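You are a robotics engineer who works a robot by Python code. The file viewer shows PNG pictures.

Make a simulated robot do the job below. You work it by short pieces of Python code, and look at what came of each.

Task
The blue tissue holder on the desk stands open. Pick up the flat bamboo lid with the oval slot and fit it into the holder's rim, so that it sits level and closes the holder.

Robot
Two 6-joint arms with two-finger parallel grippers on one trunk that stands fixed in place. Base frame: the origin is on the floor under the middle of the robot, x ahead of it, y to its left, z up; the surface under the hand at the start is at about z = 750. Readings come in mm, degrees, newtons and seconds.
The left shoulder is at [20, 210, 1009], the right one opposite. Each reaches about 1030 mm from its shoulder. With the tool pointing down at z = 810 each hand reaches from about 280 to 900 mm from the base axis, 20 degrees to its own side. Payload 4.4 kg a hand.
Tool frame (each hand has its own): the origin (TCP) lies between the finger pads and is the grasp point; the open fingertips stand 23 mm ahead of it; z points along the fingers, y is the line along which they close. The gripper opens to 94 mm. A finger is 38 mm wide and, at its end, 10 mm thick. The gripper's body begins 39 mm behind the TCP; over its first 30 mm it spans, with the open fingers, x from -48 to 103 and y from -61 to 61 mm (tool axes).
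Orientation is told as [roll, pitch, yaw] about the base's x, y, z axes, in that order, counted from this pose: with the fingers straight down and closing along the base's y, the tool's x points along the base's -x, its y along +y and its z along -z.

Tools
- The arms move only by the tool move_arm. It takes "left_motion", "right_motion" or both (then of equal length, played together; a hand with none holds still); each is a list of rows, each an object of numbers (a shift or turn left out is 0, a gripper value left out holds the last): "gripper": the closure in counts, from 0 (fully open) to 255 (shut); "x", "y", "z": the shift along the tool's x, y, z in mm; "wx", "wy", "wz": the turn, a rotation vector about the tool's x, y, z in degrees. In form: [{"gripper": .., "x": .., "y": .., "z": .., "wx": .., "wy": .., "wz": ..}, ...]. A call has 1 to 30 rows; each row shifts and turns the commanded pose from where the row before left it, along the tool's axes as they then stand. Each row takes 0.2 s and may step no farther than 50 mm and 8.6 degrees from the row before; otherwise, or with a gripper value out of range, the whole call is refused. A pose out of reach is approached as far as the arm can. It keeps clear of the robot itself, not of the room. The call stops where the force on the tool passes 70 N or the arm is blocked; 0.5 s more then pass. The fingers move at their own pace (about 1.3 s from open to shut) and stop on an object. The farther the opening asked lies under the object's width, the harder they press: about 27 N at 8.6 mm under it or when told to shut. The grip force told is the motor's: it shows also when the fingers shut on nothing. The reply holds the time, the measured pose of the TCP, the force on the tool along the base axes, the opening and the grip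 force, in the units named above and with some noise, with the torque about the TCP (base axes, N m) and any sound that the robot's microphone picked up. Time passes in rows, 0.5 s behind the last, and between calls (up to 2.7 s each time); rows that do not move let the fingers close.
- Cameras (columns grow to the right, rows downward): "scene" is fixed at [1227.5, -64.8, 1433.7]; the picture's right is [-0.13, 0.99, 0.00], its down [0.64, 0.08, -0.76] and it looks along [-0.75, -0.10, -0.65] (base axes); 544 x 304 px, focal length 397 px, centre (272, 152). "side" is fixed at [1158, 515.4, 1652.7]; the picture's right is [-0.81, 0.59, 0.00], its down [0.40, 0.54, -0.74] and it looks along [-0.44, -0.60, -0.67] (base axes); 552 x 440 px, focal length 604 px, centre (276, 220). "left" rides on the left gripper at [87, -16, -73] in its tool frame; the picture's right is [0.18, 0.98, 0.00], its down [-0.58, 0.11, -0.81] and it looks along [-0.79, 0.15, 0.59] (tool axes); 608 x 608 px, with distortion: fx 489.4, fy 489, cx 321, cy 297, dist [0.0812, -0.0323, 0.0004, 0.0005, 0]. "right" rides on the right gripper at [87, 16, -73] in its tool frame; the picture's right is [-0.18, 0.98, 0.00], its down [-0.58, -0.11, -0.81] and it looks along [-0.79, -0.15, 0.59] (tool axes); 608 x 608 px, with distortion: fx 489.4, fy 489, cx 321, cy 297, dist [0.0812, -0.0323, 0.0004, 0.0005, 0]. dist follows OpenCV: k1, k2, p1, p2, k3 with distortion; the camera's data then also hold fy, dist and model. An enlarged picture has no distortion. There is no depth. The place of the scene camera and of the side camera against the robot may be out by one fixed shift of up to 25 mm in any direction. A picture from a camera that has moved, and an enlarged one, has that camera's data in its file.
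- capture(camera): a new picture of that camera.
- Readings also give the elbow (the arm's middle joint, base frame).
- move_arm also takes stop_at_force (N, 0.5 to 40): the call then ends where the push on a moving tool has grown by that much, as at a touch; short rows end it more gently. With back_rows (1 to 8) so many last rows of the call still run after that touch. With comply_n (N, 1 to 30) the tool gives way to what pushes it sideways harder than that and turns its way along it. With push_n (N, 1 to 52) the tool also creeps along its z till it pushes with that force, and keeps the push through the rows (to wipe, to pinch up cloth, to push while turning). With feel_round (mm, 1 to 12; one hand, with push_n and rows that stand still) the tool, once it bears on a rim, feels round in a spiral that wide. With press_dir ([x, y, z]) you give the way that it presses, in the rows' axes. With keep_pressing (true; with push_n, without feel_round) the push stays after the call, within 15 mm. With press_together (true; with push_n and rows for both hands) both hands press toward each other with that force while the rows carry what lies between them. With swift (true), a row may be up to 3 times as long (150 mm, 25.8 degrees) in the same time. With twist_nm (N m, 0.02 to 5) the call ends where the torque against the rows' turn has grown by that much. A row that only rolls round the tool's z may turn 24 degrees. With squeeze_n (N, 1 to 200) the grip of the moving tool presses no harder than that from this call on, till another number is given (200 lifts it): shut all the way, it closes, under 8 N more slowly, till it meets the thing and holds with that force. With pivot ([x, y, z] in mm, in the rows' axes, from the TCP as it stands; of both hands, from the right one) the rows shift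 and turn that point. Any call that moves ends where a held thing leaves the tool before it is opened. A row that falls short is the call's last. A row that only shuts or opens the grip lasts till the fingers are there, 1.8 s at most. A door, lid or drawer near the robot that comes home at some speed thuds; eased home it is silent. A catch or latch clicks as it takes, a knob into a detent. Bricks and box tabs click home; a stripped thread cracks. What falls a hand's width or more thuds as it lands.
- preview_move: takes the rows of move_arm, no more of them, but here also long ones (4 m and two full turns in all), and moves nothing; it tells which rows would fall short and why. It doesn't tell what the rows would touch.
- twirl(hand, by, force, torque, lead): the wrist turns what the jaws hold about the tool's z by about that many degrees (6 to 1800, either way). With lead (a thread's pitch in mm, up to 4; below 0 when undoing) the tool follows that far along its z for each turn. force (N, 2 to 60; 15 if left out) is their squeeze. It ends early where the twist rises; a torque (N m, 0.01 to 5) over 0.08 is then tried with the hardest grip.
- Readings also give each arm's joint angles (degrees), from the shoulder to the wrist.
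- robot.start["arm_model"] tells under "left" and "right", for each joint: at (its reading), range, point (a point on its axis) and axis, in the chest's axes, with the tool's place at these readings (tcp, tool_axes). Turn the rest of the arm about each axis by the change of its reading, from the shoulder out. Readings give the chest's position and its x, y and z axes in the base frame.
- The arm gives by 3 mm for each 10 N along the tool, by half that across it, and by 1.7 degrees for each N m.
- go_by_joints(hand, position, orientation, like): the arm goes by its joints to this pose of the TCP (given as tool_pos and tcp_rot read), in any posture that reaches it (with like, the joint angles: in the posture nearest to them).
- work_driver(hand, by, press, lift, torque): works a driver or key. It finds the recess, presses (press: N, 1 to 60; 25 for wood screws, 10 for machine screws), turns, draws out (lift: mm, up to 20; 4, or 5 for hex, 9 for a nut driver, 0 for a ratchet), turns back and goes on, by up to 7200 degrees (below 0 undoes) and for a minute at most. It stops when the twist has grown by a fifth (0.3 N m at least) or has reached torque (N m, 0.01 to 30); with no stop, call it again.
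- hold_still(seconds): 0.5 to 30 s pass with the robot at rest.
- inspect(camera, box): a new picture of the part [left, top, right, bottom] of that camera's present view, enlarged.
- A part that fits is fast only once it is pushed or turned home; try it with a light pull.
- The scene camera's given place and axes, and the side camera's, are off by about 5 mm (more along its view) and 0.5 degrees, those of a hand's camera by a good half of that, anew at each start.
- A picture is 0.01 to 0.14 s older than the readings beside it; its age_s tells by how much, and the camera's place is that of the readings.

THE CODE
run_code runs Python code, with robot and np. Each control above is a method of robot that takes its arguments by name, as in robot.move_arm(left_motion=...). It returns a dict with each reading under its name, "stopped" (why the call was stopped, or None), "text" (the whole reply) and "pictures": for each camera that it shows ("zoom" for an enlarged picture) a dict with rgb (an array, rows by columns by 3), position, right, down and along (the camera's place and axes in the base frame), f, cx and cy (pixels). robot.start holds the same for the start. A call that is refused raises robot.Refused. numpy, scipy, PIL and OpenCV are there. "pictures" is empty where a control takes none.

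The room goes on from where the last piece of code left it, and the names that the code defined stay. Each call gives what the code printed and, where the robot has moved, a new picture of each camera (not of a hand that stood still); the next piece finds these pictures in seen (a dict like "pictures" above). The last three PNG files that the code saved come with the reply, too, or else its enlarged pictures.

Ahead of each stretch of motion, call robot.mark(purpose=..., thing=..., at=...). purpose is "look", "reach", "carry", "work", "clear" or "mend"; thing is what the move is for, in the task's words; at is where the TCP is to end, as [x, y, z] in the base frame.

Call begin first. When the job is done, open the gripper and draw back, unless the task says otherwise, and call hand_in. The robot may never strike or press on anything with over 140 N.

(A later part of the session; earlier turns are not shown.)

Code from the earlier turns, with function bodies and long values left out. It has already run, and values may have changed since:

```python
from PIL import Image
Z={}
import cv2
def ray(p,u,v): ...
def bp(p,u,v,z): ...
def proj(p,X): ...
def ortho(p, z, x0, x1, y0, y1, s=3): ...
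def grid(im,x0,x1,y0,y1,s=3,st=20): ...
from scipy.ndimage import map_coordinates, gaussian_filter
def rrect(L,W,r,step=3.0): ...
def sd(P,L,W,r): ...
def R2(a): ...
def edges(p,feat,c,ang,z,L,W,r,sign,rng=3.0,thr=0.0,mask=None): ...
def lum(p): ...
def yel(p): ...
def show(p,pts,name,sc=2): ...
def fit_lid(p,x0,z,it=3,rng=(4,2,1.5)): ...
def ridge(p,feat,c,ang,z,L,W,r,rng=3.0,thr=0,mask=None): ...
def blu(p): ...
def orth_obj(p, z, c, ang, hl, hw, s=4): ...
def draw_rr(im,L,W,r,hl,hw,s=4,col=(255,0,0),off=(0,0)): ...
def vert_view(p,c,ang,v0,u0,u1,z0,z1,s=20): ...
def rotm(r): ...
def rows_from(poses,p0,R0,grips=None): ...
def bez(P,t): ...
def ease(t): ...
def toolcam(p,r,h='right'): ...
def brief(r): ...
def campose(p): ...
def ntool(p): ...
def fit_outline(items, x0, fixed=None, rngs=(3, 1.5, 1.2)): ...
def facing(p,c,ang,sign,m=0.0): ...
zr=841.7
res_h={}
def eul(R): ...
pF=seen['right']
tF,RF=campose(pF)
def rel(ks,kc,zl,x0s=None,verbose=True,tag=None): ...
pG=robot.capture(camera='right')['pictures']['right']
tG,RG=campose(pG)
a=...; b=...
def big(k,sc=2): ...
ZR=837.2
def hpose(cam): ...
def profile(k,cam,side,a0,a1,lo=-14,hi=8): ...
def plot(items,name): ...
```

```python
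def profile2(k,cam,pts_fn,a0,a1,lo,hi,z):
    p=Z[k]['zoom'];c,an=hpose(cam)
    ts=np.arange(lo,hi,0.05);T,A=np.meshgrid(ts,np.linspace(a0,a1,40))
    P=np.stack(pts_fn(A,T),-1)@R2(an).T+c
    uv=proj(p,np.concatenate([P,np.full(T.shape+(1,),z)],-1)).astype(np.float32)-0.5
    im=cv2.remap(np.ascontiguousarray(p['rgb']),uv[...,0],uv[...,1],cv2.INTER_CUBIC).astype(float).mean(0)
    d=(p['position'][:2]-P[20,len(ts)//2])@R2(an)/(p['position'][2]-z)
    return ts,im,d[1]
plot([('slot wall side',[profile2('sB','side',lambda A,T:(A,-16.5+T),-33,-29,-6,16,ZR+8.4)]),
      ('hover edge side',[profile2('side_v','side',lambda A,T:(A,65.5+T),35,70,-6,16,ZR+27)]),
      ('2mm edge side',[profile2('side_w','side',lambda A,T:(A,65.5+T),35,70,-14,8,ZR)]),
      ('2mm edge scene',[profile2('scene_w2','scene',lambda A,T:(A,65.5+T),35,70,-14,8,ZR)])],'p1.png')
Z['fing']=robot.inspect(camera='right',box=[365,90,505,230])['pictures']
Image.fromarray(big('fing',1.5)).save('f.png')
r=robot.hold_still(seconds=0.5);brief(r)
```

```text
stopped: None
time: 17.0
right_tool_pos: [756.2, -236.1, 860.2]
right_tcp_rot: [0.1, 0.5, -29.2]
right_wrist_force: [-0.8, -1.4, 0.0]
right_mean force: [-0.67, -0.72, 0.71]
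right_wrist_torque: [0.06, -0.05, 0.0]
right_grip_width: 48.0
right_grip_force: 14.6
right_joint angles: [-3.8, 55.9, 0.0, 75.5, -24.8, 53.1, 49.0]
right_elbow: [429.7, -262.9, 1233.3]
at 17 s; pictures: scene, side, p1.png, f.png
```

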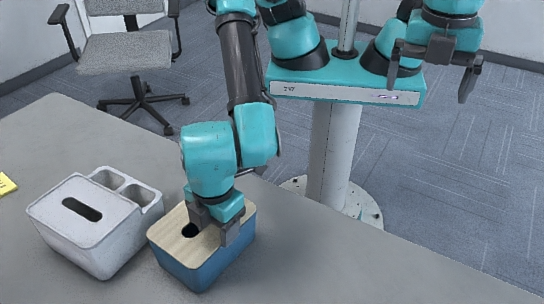

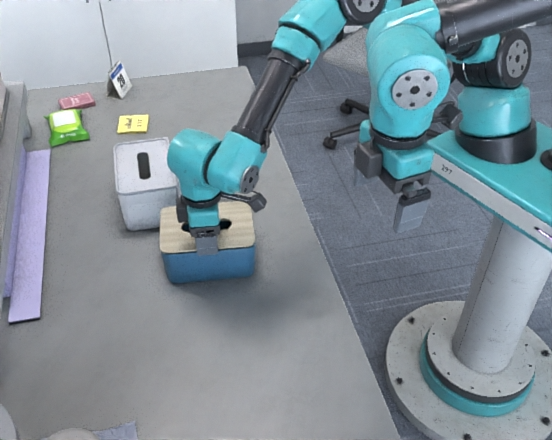

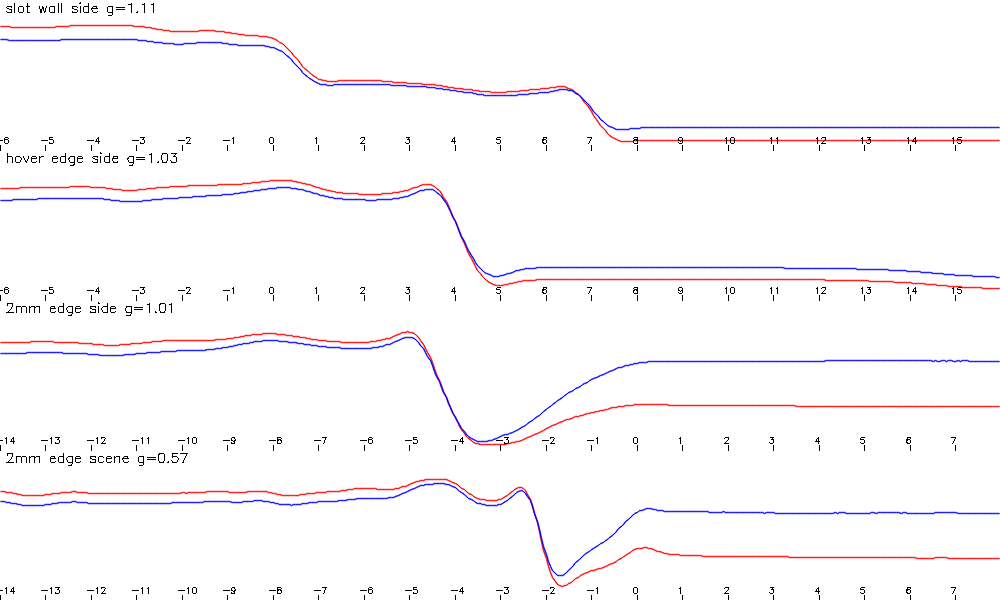

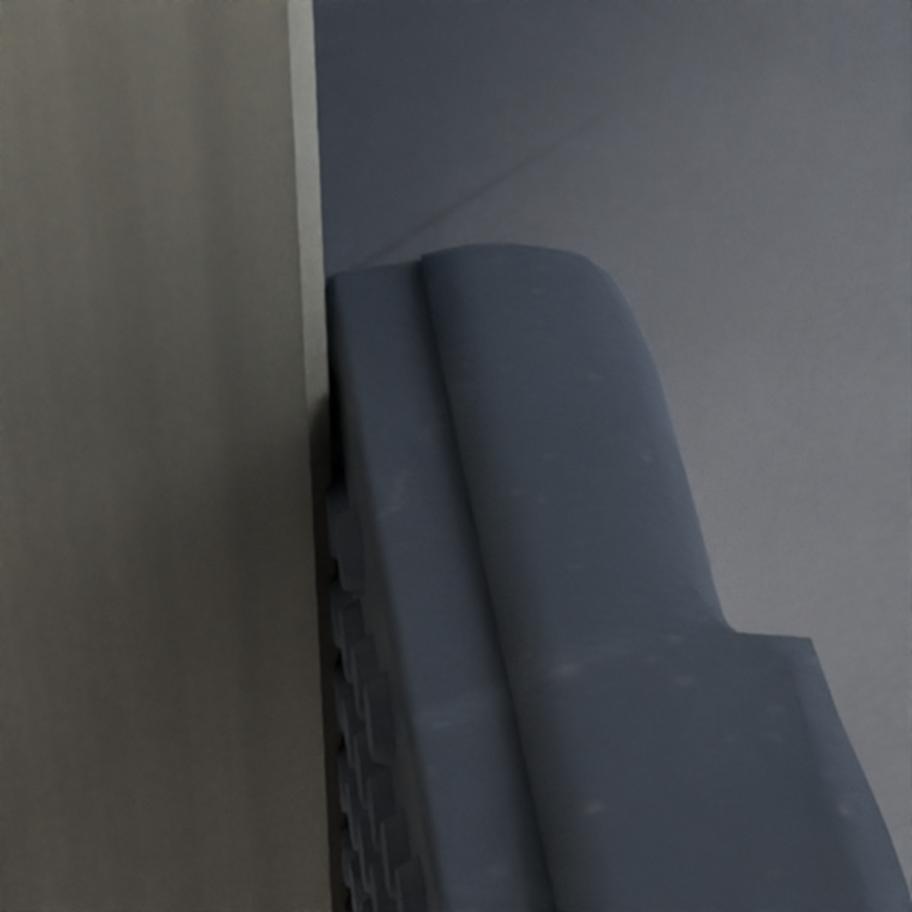

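```python
def edge_t(ts,im,lo,hi):
    f=im[:,0]-0.0*im[:,2];g=-np.gradient(gaussian_filter(f,2),ts);m=(ts>lo)&(ts<hi)
    i=np.argmax(g*m);return ts[i]
def yedge(ts,im):
    f=im[:,0]-im[:,2];g=-np.gradient(gaussian_filter(f,3),ts);return ts[np.argmax(g)]
def measure(tag,save=True):
    for k,cam,b in [('sA','side',[150,222,210,270]),('sB','side',[205,215,265,263]),('sC','side',[150,190,210,238]),('cA','scene',[165,235,245,280]),('cB','scene',[205,192,285,237]),('cC','scene',[125,212,205,257])]:
        Z[k+tag]=robot.inspect(camera=cam,box=b)['pictures']
    return report(tag)
def last_drop(ts,im):
    # outermost strong fall of the red channel = lower edge of the lid's plate
    g=-np.gradient(gaussian_filter(im[:,0],2),ts);from scipy.signal import find_peaks
    pk,_=find_peaks(g,height=0.35*g.max());return ts[pk[-1]]
def report(tag):
    o={}
    for n,k,cam,s,a0,a1,lo,hi in [('s+v far','sA','side','+v',35,70,-14,4),('s+v near','sB','side','+v',-70,-35,-14,4),('c+v far','cA','scene','+v',35,70,-14,4),('c+v near','cB','scene','+v',-70,-40,-14,4),('c+u L','cA','scene','+u',5,45,-10,4),('c+u R','cC','scene','+u',-45,-5,-10,4),('s+u','sA','side','+u',5,45,-5,6),('s-u','sB','side','-u',5,45,-5,6),('c-v','cC','scene','-v',30,70,-4,12),('c-u','cB','scene','-u',35,48,-4,12),('s-v','sC','side','-v',55,72,-4,14)]:
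        if k+tag not in Z: continue
        ts,im,g=profile(k+tag,cam,s,a0,a1,lo,hi);o[n]=round(float(last_drop(ts,im)),2)
    hb=((o['c+v far']+o['c+v near'])-(o['s+v far']+o['s+v near']))/2/0.44
    dv=(o['s+v far']+o['s+v near'])/2+hb
    du=((o['s+u']-o['s-u'])/2-0.04*(hb+2.9)+0.12)
    print(tag,o,'\n hb %.2f dv %.2f du %.2f'%(hb,dv,du));return o
report('')
# tool axes at the holder: x=-u, y=+v, z=down
robot.mark(purpose='carry',thing='bamboo lid',at=[756.1,-235.1,861.2])
r=robot.move_arm(right_motion=[{'x':0.2,'y':0.3,'z':-0.9},{'x':0.35,'y':0.5,'z':-0.1}]);brief(r)
measure('1')
Image.fromarray(np.hstack([big('sA1',1.6),big('sB1',1.6)])).save('s.png')
```

```text
Traceback (most recent call last):
  File "code27", line 23, in <module>
    report('')
    ~~~~~~^^^^
  File "code27", line 18, in report
    ts,im,g=profile(k+tag,cam,s,a0,a1,lo,hi);o[n]=round(float(last_drop(ts,im)),2)
            ~~~~~~~^^^^^^^^^^^^^^^^^^^^^^^^^
  File "code25", line 12, in profile
    d=(p['position'][:2]-P[40,280])@R2(an)/(p['position'][2]-ZR)
                         ~^^^^^^^^
IndexError: index 280 is out of bounds for axis 1 with size 280
at 17 s; pictures: none, as the robot has not moved
```

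```python
def profile(k,cam,side,a0,a1,lo=-14,hi=8):
    p=Z[k]['zoom'];c,an=hpose(cam)
    ts=np.arange(lo,hi,0.05);As=np.linspace(a0,a1,80);T,A=np.meshgrid(ts,As)
    P={'+v':(A,65.5+T),'-v':(A,-65.5-T),'+u':(90.7+T,A),'-u':(-90.7-T,A)}[side]
    P=np.stack(P,-1)@R2(an).T+c
    uv=proj(p,np.concatenate([P,np.full(T.shape+(1,),ZR)],-1)).astype(np.float32)-0.5
    im=cv2.remap(np.ascontiguousarray(p['rgb']),uv[...,0],uv[...,1],cv2.INTER_CUBIC).astype(float).mean(0)
    d=(p['position'][:2]-P[40,len(ts)//2])@R2(an)/(p['position'][2]-ZR)
    return ts,im,{'+v':d[1],'-v':-d[1],'+u':d[0],'-u':-d[0]}[side]
report('')
robot.mark(purpose='carry',thing='bamboo lid',at=[756.1,-235.1,861.2])
r=robot.move_arm(right_motion=[{'x':0.2,'y':0.3,'z':-0.9},{'x':0.35,'y':0.5,'z':-0.1}]);brief(r)
measure('1')
Image.fromarray(np.hstack([big('sA1',1.6),big('sB1',1.6)])).save('s.png')
```

```text
{'s+v far': -4.4, 's+v near': -4.75, 'c+v far': -2.4, 'c+v near': -2.7, 'c+u L': -0.8, 'c+u R': -0.85, 's+u': 2.0, 's-u': 0.3, 'c-v': 6.55, 'c-u': 4.85} 
 hb 4.60 dv 0.03 du 0.67
stopped: None
time: 17.5
right_tool_pos: [755.4, -234.8, 861.8]
right_tcp_rot: [0.1, 0.7, -29.2]
right_wrist_force: [0.6, -0.2, -1.3]
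right_wrist_torque: [0.04, -0.05, -0.02]
right_grip_width: 48.0
right_grip_force: 14.8
right_joint angles: [-3.9, 55.8, 0.0, 75.5, -24.8, 53.2, 49.0]
right_elbow: [429.7, -262.9, 1233.3]
right joints allow a turn about the tool's z of: [120.0, -220.0]
1 {'s+v far': -4.35, 's+v near': -4.85, 'c+v far': -1.9, 'c+v near': -2.3, 'c+u L': -1.7, 'c+u R': -1.75, 's+u': 1.55, 's-u': 0.85, 'c-v': 6.25, 'c-u': 6.05, 's-v': 9.35} 
 hb 5.68 dv 1.08 du 0.13
at 18 s; pictures: scene, side, s.png
```

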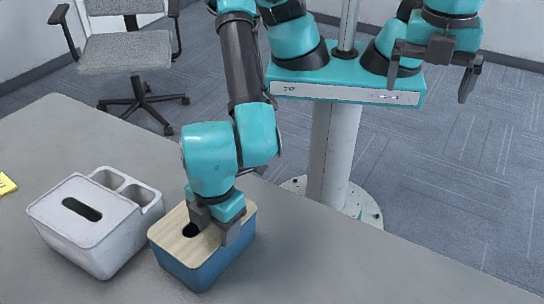

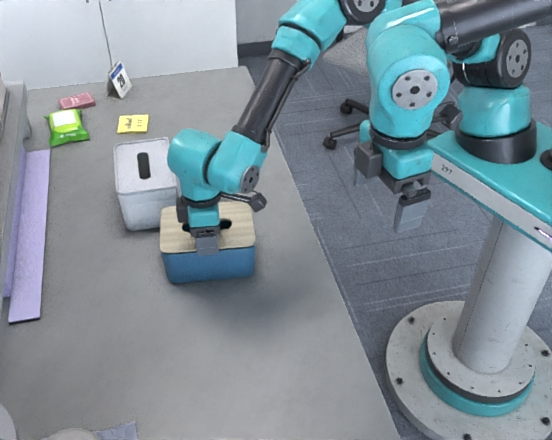

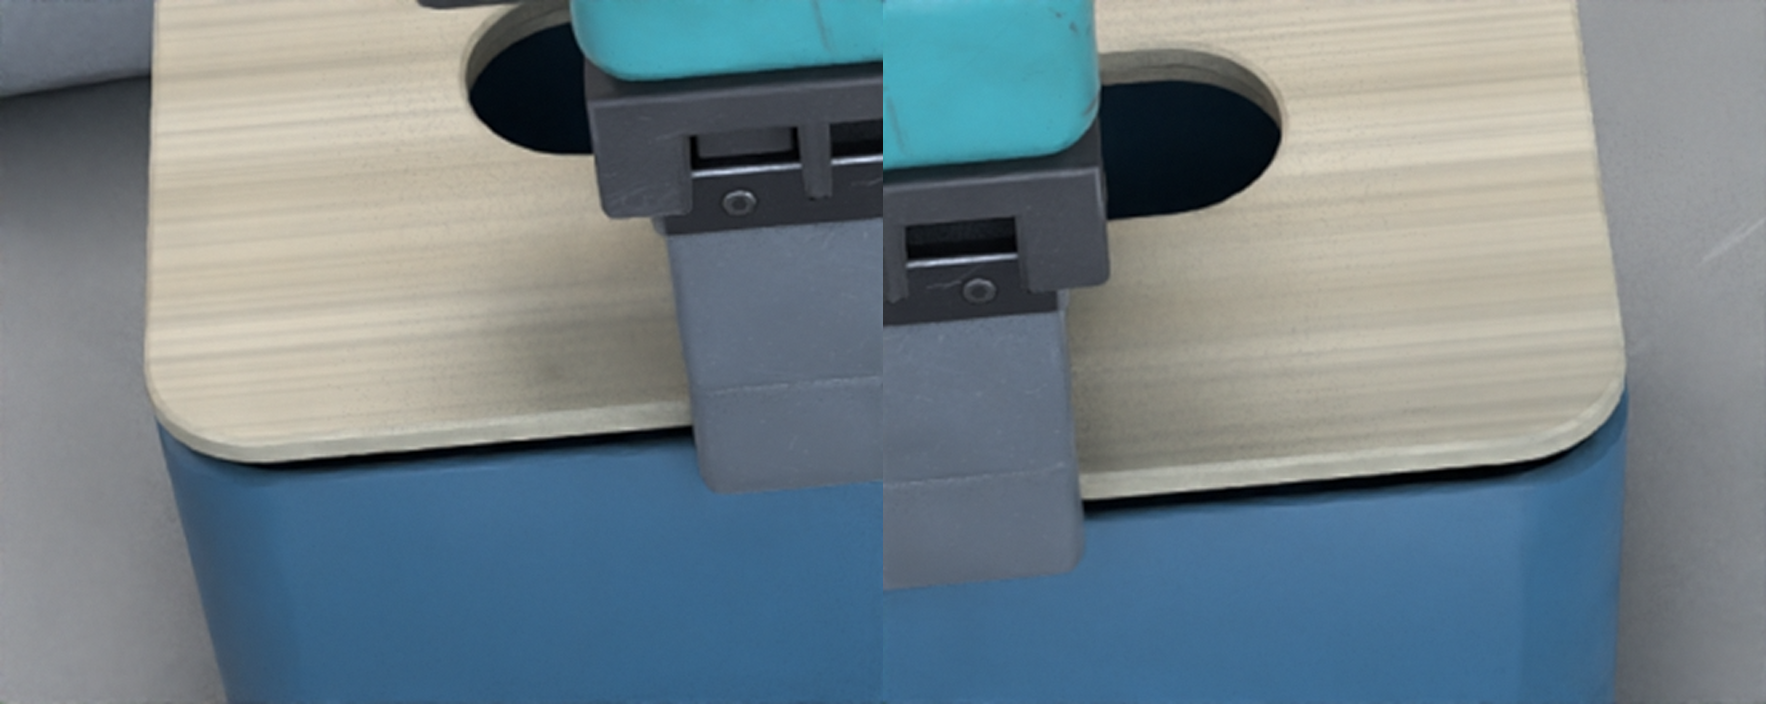

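```python
robot.mark(purpose='carry',thing='bamboo lid',at=[755.4,-234.8,856.0])
r=robot.move_arm(right_motion=[{'z':0.8,'y':-0.1}]+[{'z':0.8}]*10,stop_at_force=5);brief(r)
measure('2')
Image.fromarray(np.hstack([big('sA2',1.6),big('sB2',1.6)])).save('s.png')
Image.fromarray(np.vstack([np.hstack([big('cC2',1.6),big('cB2',1.6)]),np.hstack([big('cA2',1.6),big('cA2',1.6)*0])])).save('c.png')
```

```text
stopped: stopped in row 9 (right hand): the force on the tool changed by as much as was asked; the commanded pose now lies on the row's line, as far along as the tool got
time: 19.9
right_tool_pos: [755.3, -234.8, 858.4]
right_tcp_rot: [0.1, 0.0, -29.2]
right_wrist_force: [0.0, 0.8, 0.3]
right_wrist_torque: [-0.01, 0.02, 0.04]
right_grip_width: 48.0
right_grip_force: 14.6
right_joint angles: [-3.8, 55.8, 0.0, 76.2, -25.5, 52.2, 49.5]
right_elbow: [429.7, -262.9, 1233.3]
right joints allow a turn about the tool's z of: [120.0, -220.0]
stopped in row 9 (right hand): the force on the tool changed by as much as was asked; the commanded pose now lies on the row's line, as far along as the tool got
2 {'s+v far': -1.2, 's+v near': -1.0, 'c+v far': -0.35, 'c+v near': -0.4, 'c+u L': -1.0, 'c+u R': -1.0, 's+u': 0.5, 's-u': 1.2, 'c-v': 4.05, 'c-u': 3.55, 's-v': 5.85} 
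 hb 1.65 dv 0.55 du -0.41
at 20 s; pictures: scene, right, side, s.png, c.png
```

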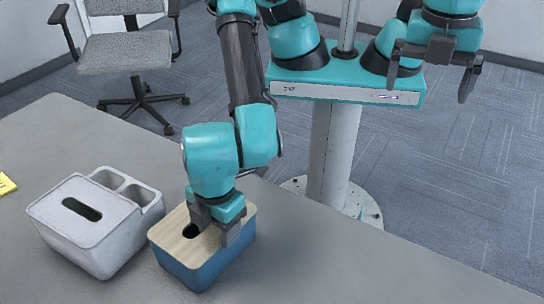

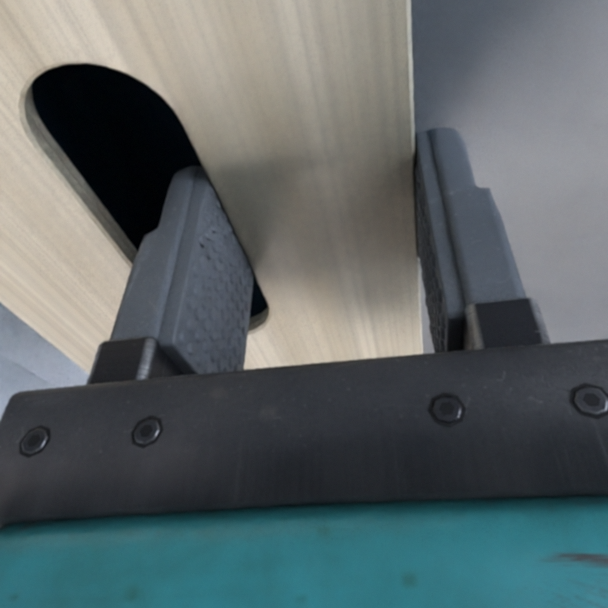

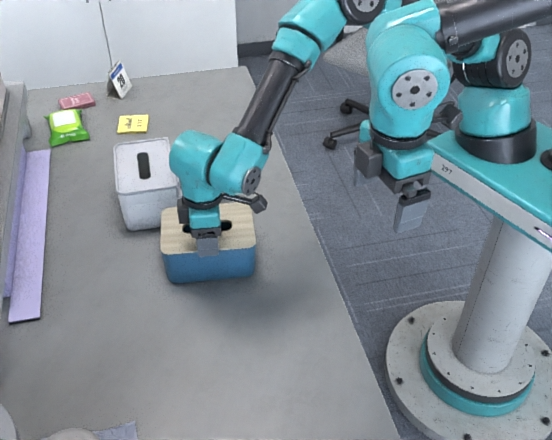

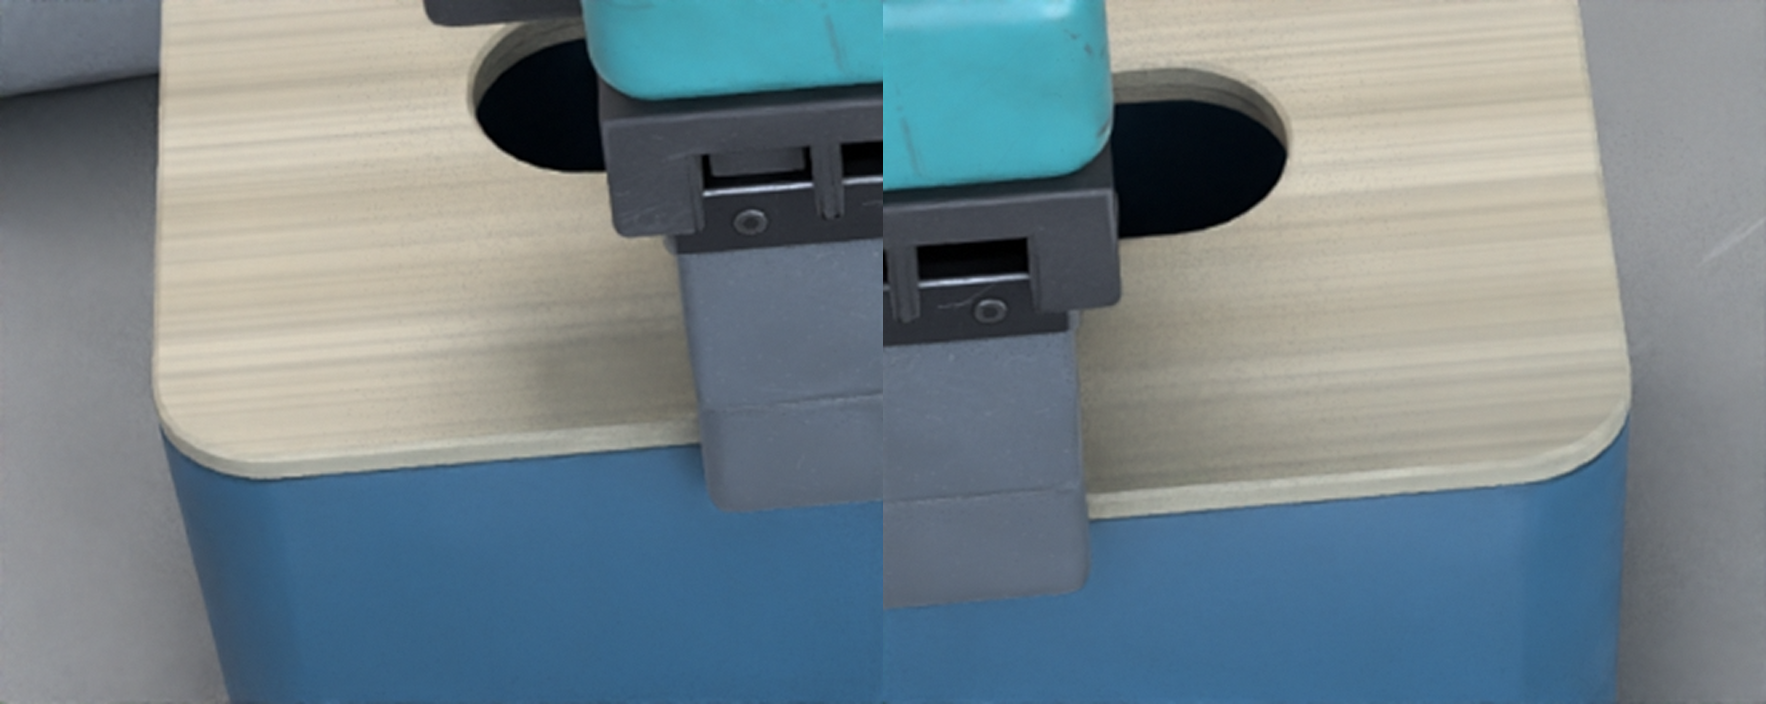

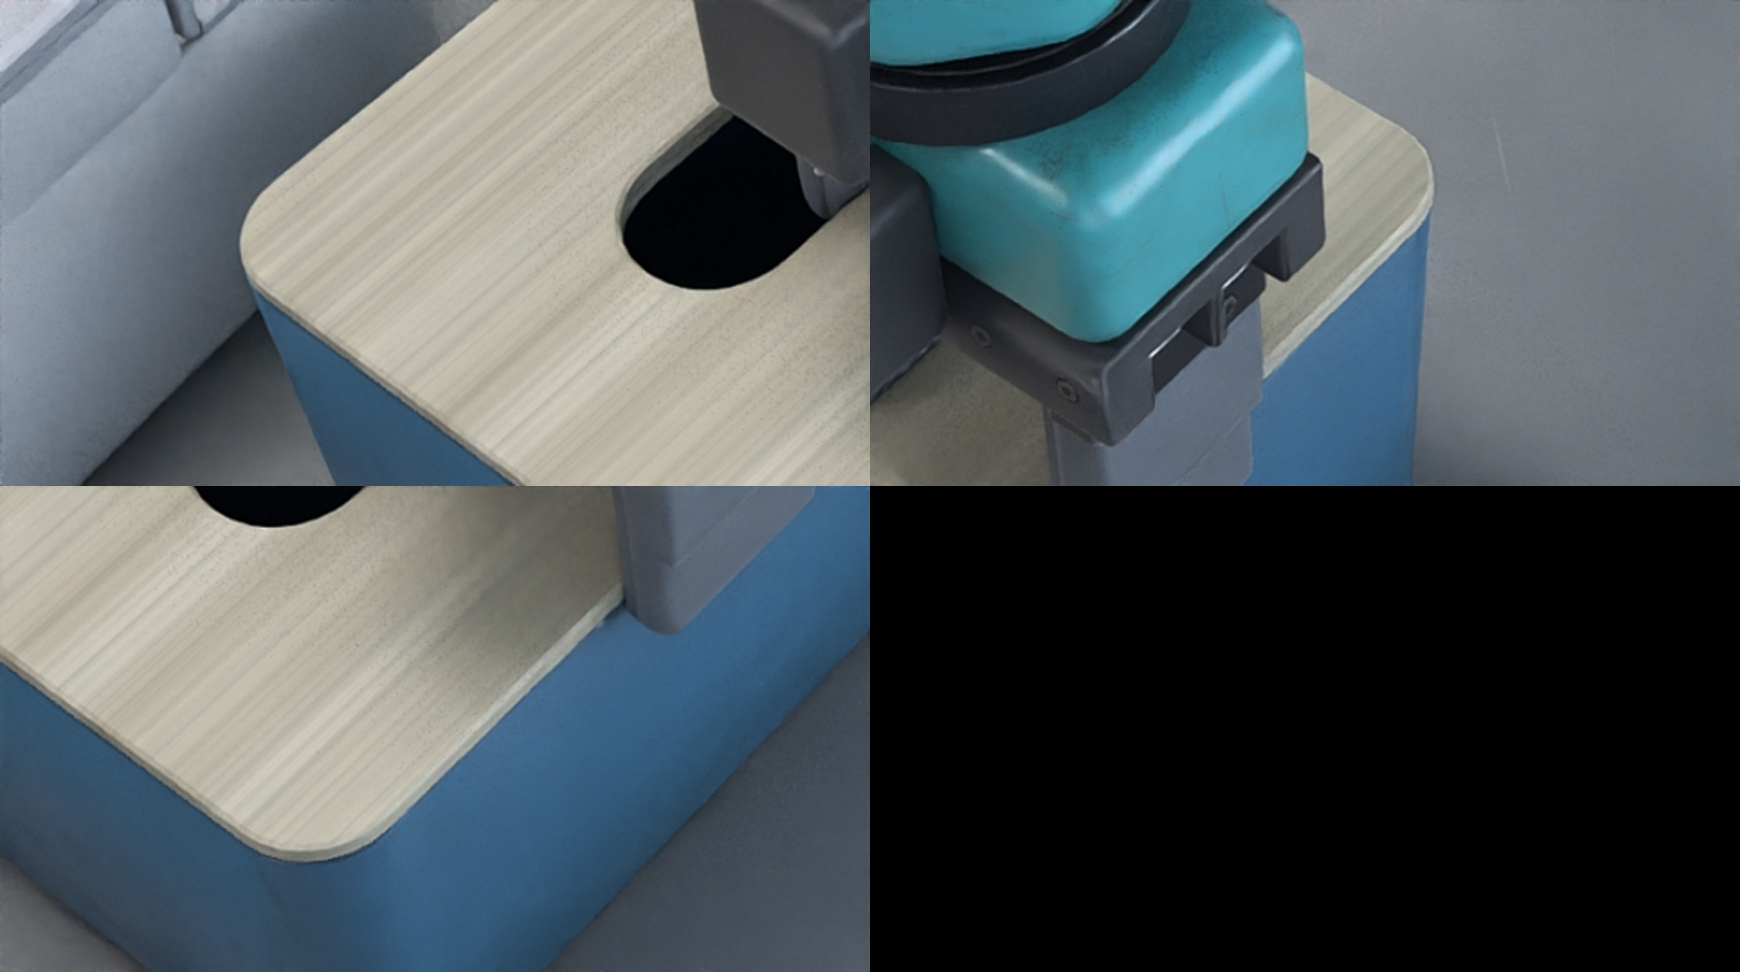

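```python
robot.mark(purpose='work',thing='bamboo lid',at=[755.3,-234.8,857.5])
r=robot.move_arm(right_motion=[{}]*5,push_n=10);brief(r)
measure('3')
Image.fromarray(np.hstack([big('sA3',1.6),big('sB3',1.6)])).save('s.png')
Image.fromarray(np.vstack([np.hstack([big('cC3',1.6),big('cB3',1.6)]),np.hstack([big('cA3',1.6),big('cA3',1.6)*0])])).save('c.png')
```

```text
stopped: None
time: 21.0
right_tool_pos: [755.3, -234.8, 858.3]
right_tcp_rot: [0.1, 0.0, -29.2]
right_wrist_force: [-2.2, 0.7, 7.8]
right_mean force: [-1.74, 0.16, 7.72]
right_wrist_torque: [0.05, 0.1, 0.03]
right_grip_width: 48.0
right_grip_force: 14.7
right_joint angles: [-3.8, 55.9, 0.0, 76.2, -25.5, 52.2, 49.5]
right_elbow: [429.7, -262.9, 1233.3]
right joints allow a turn about the tool's z of: [120.0, -220.0]
3 {'s+v far': -1.15, 's+v near': -0.9, 'c+v far': -0.3, 'c+v near': -0.35, 'c+u L': -0.9, 'c+u R': -0.95, 's+u': 0.55, 's-u': 1.15, 'c-v': 4.0, 'c-u': 3.45, 's-v': 5.8} 
 hb 1.59 dv 0.57 du -0.36
at 21 s; pictures: scene, side, s.png, c.png
```

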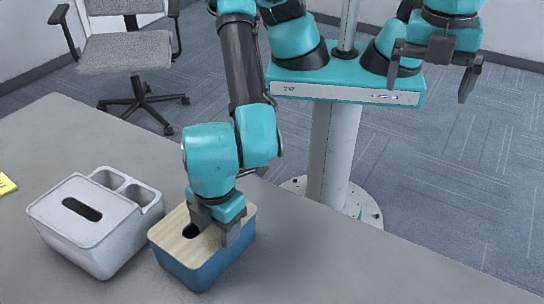

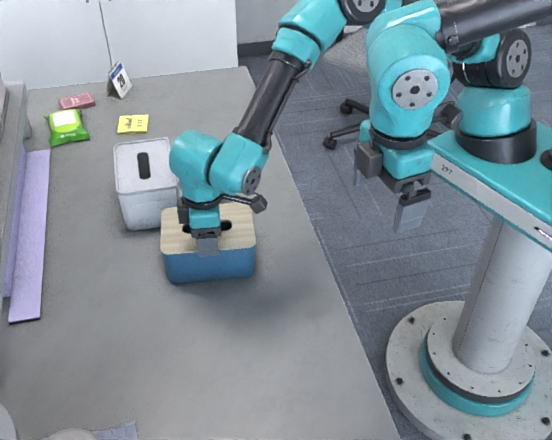

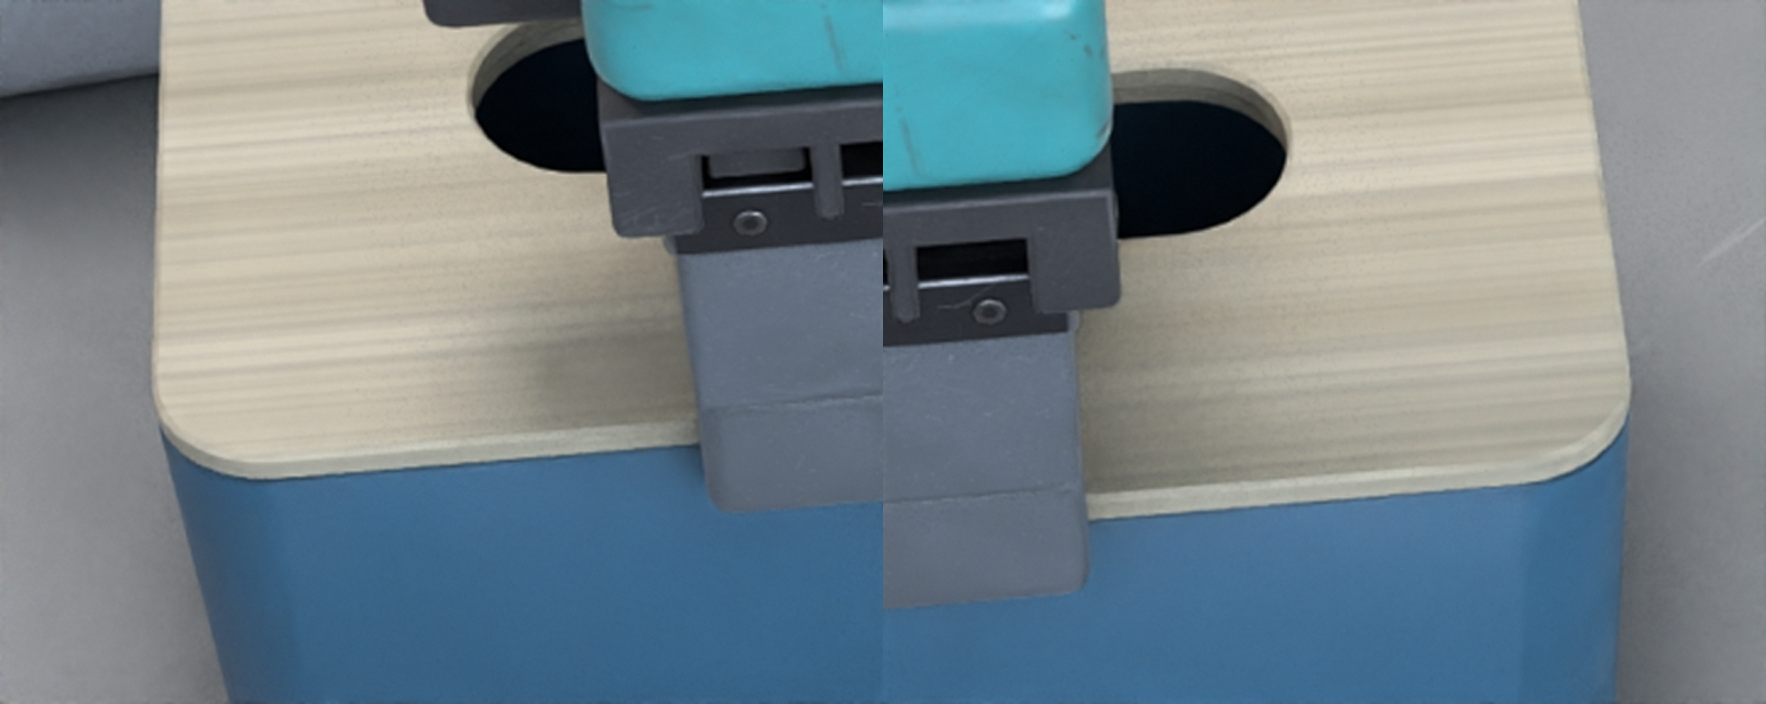

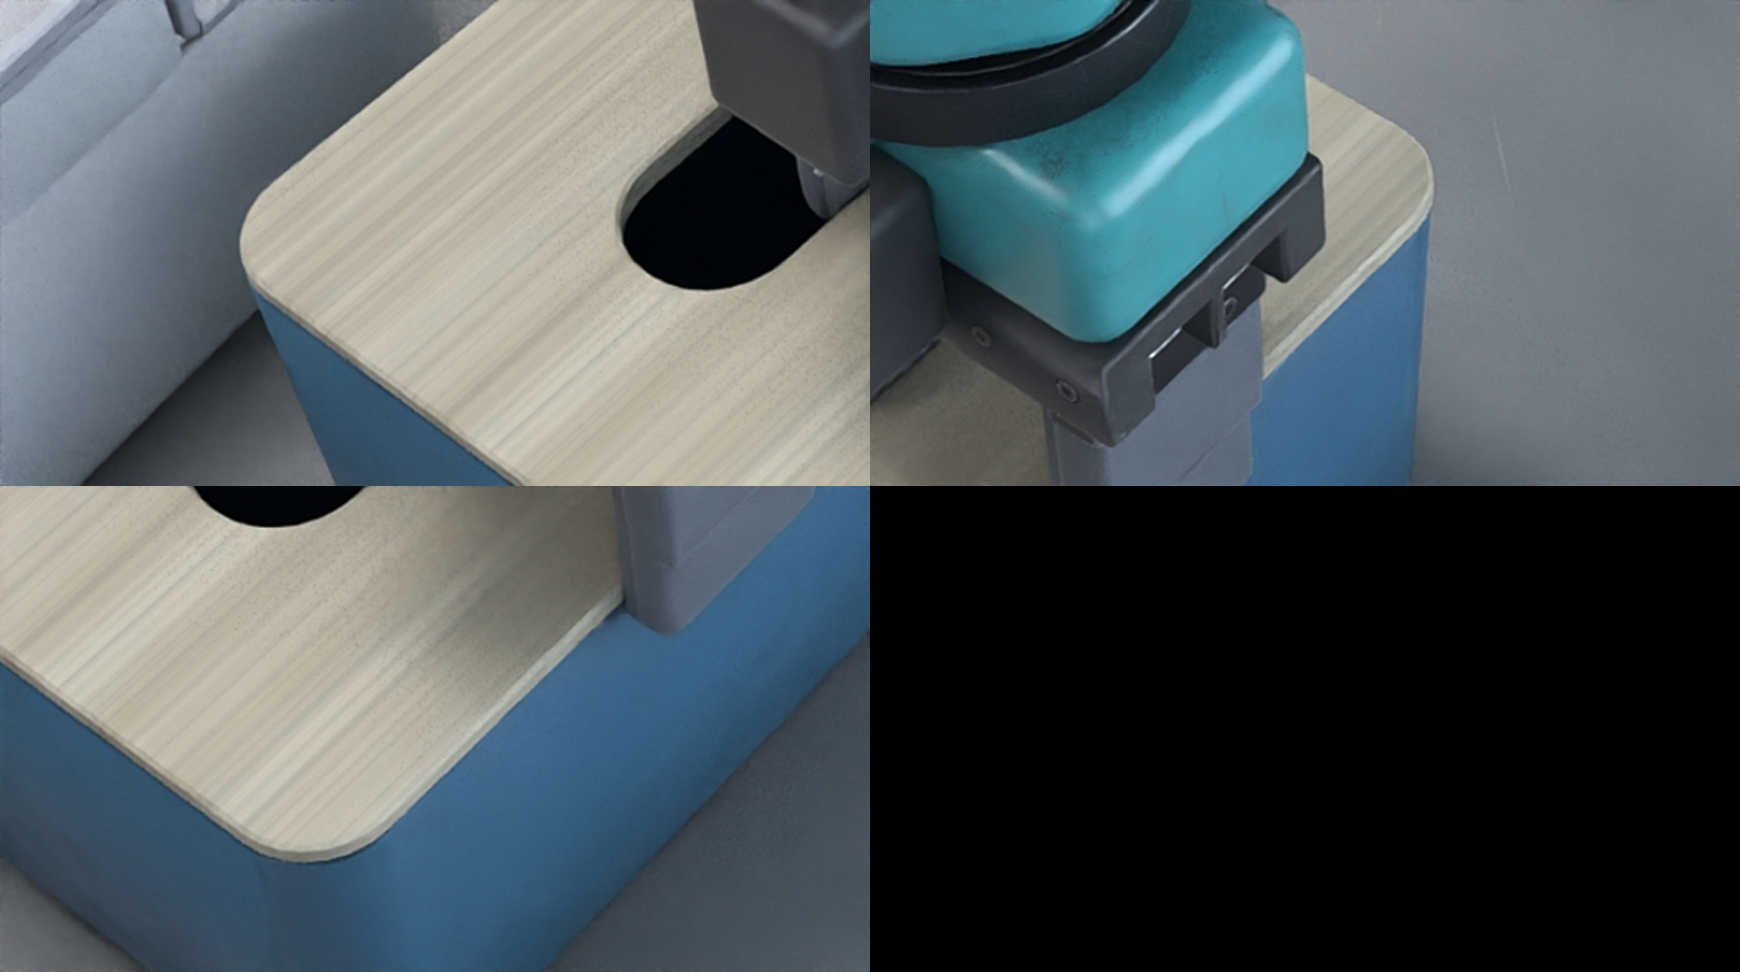

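```python
t0=np.array([755.3,-234.8,858.3]);R0_=rotm([0,0,-29.2]);end=np.array([590.,-295,1005])
poses=[(t0+[0,0,1.2],R0_),(t0+[0,0,1.2],R0_),(t0+[0,0,1.2],R0_),(t0+[0,0,6],R0_),(t0+[0,0,18],R0_)]
gr=[80,80,80,80,80]
N=9
for i in range(1,N+1):
    t=np.sin(np.pi/2*i/N)*0.5+0.5*i/N
    poses.append((bez([t0+[0,0,18],t0+[0,0,90],(t0+end)/2+[0,0,65],end],t),R0_));gr.append(80 if i==1 else 0)
rows=rows_from(poses,t0,R0_,gr)
rows[1]={'gripper':80};rows[2]={}
print([round(float(np.linalg.norm([q.get('x',0),q.get('y',0),q.get('z',0)]))) for q in rows])
robot.mark(purpose='clear',thing='bamboo lid',at=[float(v) for v in end])
r=robot.move_arm(right_motion=rows);brief(r)
measure('4')
Z['fs']=robot.inspect(camera='side',box=[145,188,275,292])['pictures']
Z['fc']=robot.inspect(camera='scene',box=[120,175,290,300])['pictures']
Image.fromarray(big('fs')).save('fs.png');Image.fromarray(big('fc')).save('fc.png')
```

```text
[1, 0, 0, 5, 12, 30, 29, 30, 30, 29, 27, 24, 21, 17]
stopped: None
time: 24.3
right_tool_pos: [589.3, -294.5, 1000.1]
right_tcp_rot: [0.2, -0.1, -29.2]
right_wrist_force: [0.3, -0.6, -0.1]
right_wrist_torque: [0.0, -0.02, 0.02]
right_grip_width: 94.1
right_grip_force: 0.1
right_joint angles: [-4.1, 27.4, 0.0, 107.2, -26.4, 49.9, 51.2]
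right_elbow: [271.8, -328.1, 1388.5]
right joints allow a turn about the tool's z of: [120.0, -220.0]
4 {'s+v far': -1.2, 's+v near': -1.0, 'c+v far': -0.35, 'c+v near': -0.4, 'c+u L': -0.9, 'c+u R': -0.95, 's+u': 0.6, 's-u': 1.15, 'c-v': 4.0, 'c-u': 3.45, 's-v': 5.8} 
 hb 1.65 dv 0.55 du -0.34
at 24 s; pictures: scene, right, side, fs.png, fc.png
```

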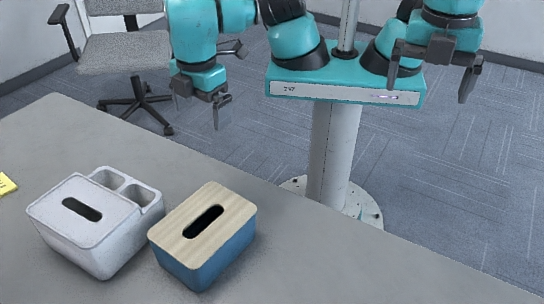

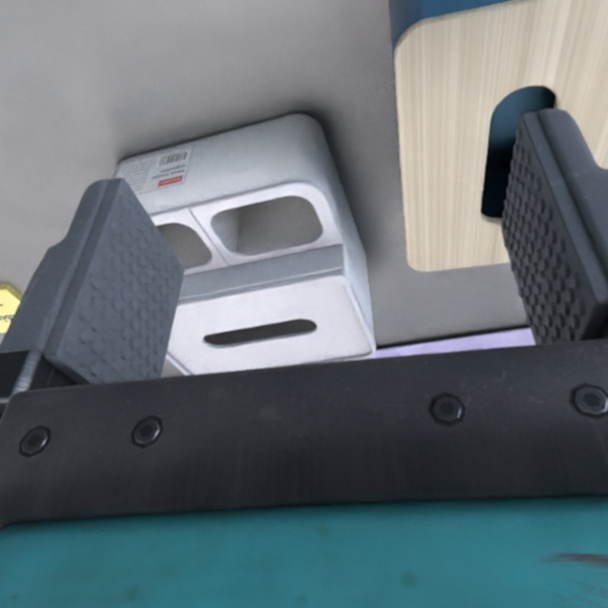

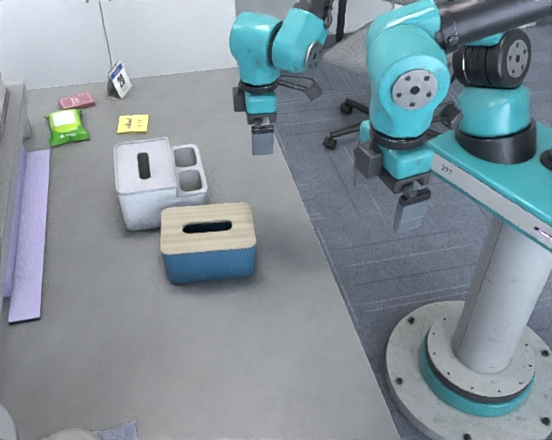

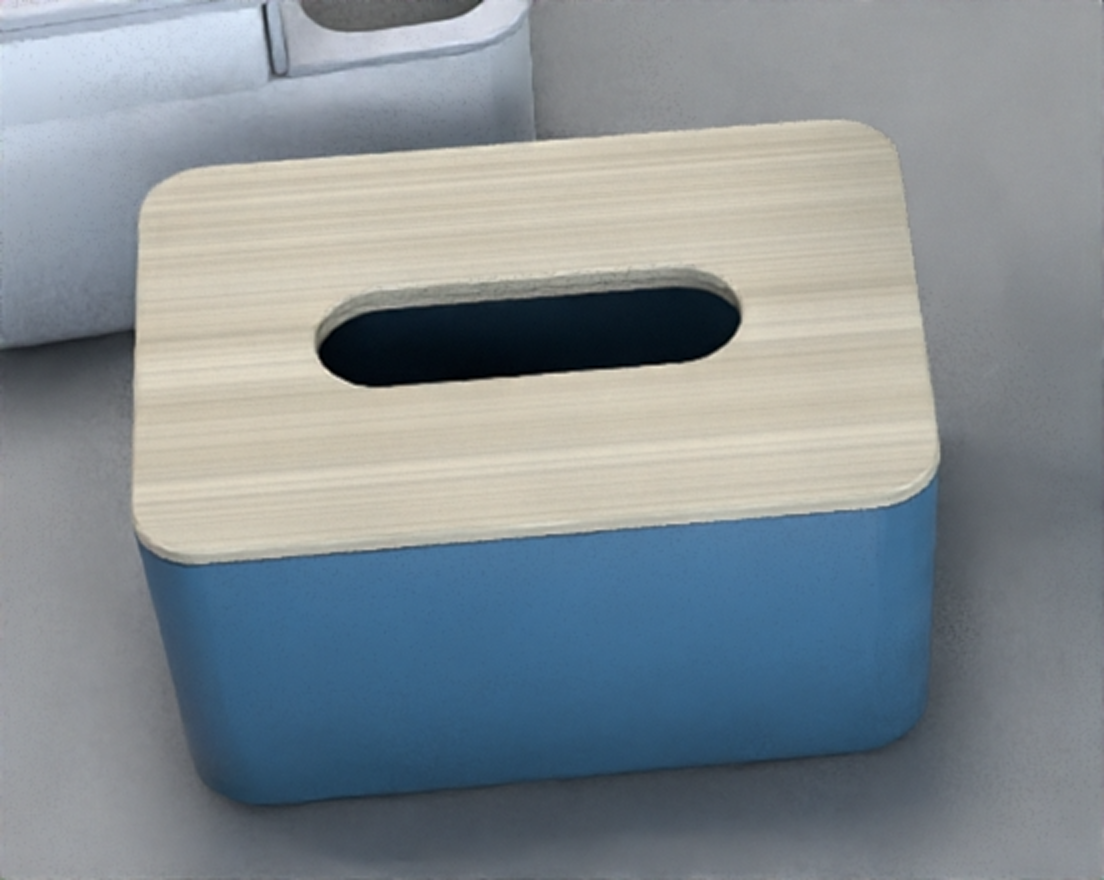

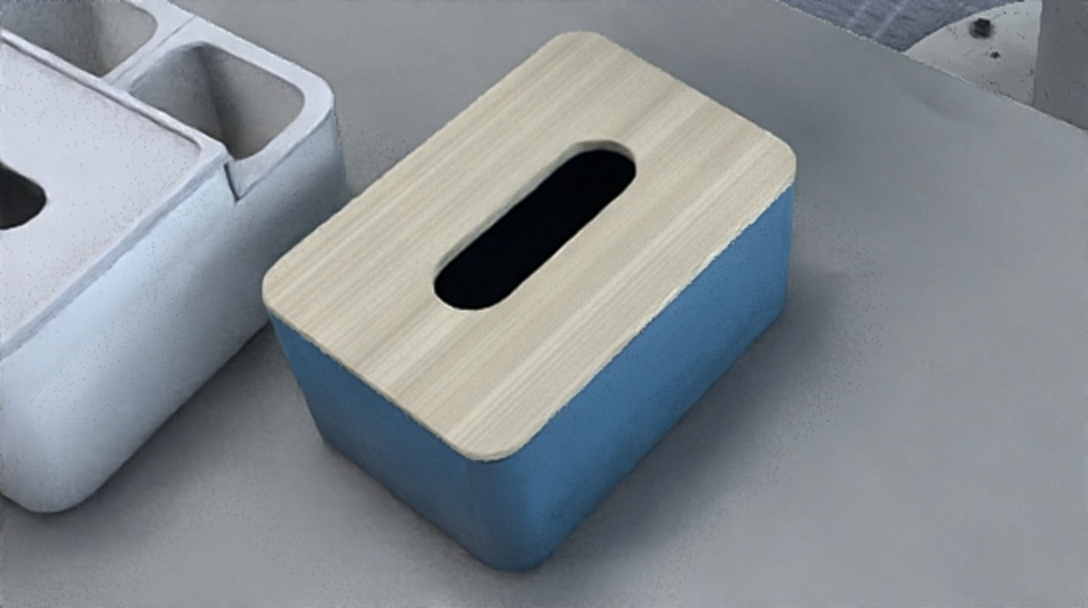

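```python
Z['fr']=robot.inspect(camera='right',box=[370,0,530,160])['pictures']
Image.fromarray(big('fr',1.5)).save('fr.png')
Z['side_z']=robot.inspect(camera='side',box=[152,190,264,280])['pictures']
Z['scene_z']=robot.inspect(camera='scene',box=[138,172,264,284])['pictures']
o,h=rel('side_z','scene_z',842.3)
```

```text
side_z [ 751.06 -267.87  -29.49  182.16  131.99   16.5 ] 0.1 off [-0.31  0.38] dang -0.08
scene_z [ 756.7  -257.32  -29.6   181.38  131.83   16.5 ] 0.1 off [-0.3   0.29] dang -0.03
lid top over rim 4.98 offsets [-0.37  0.26] [-0.39  0.25] in holder axes [-0.46  0.03]
at 24 s; pictures: fr.png
```

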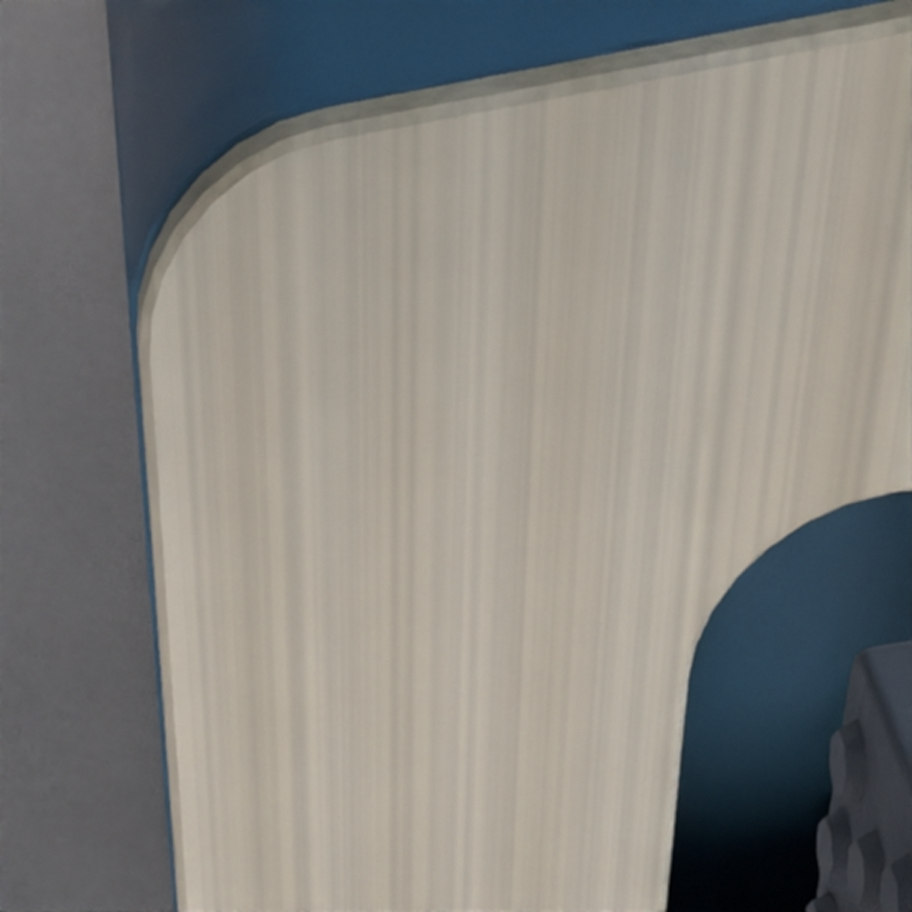

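Request:
hand_in()

```text
Handed in.
```

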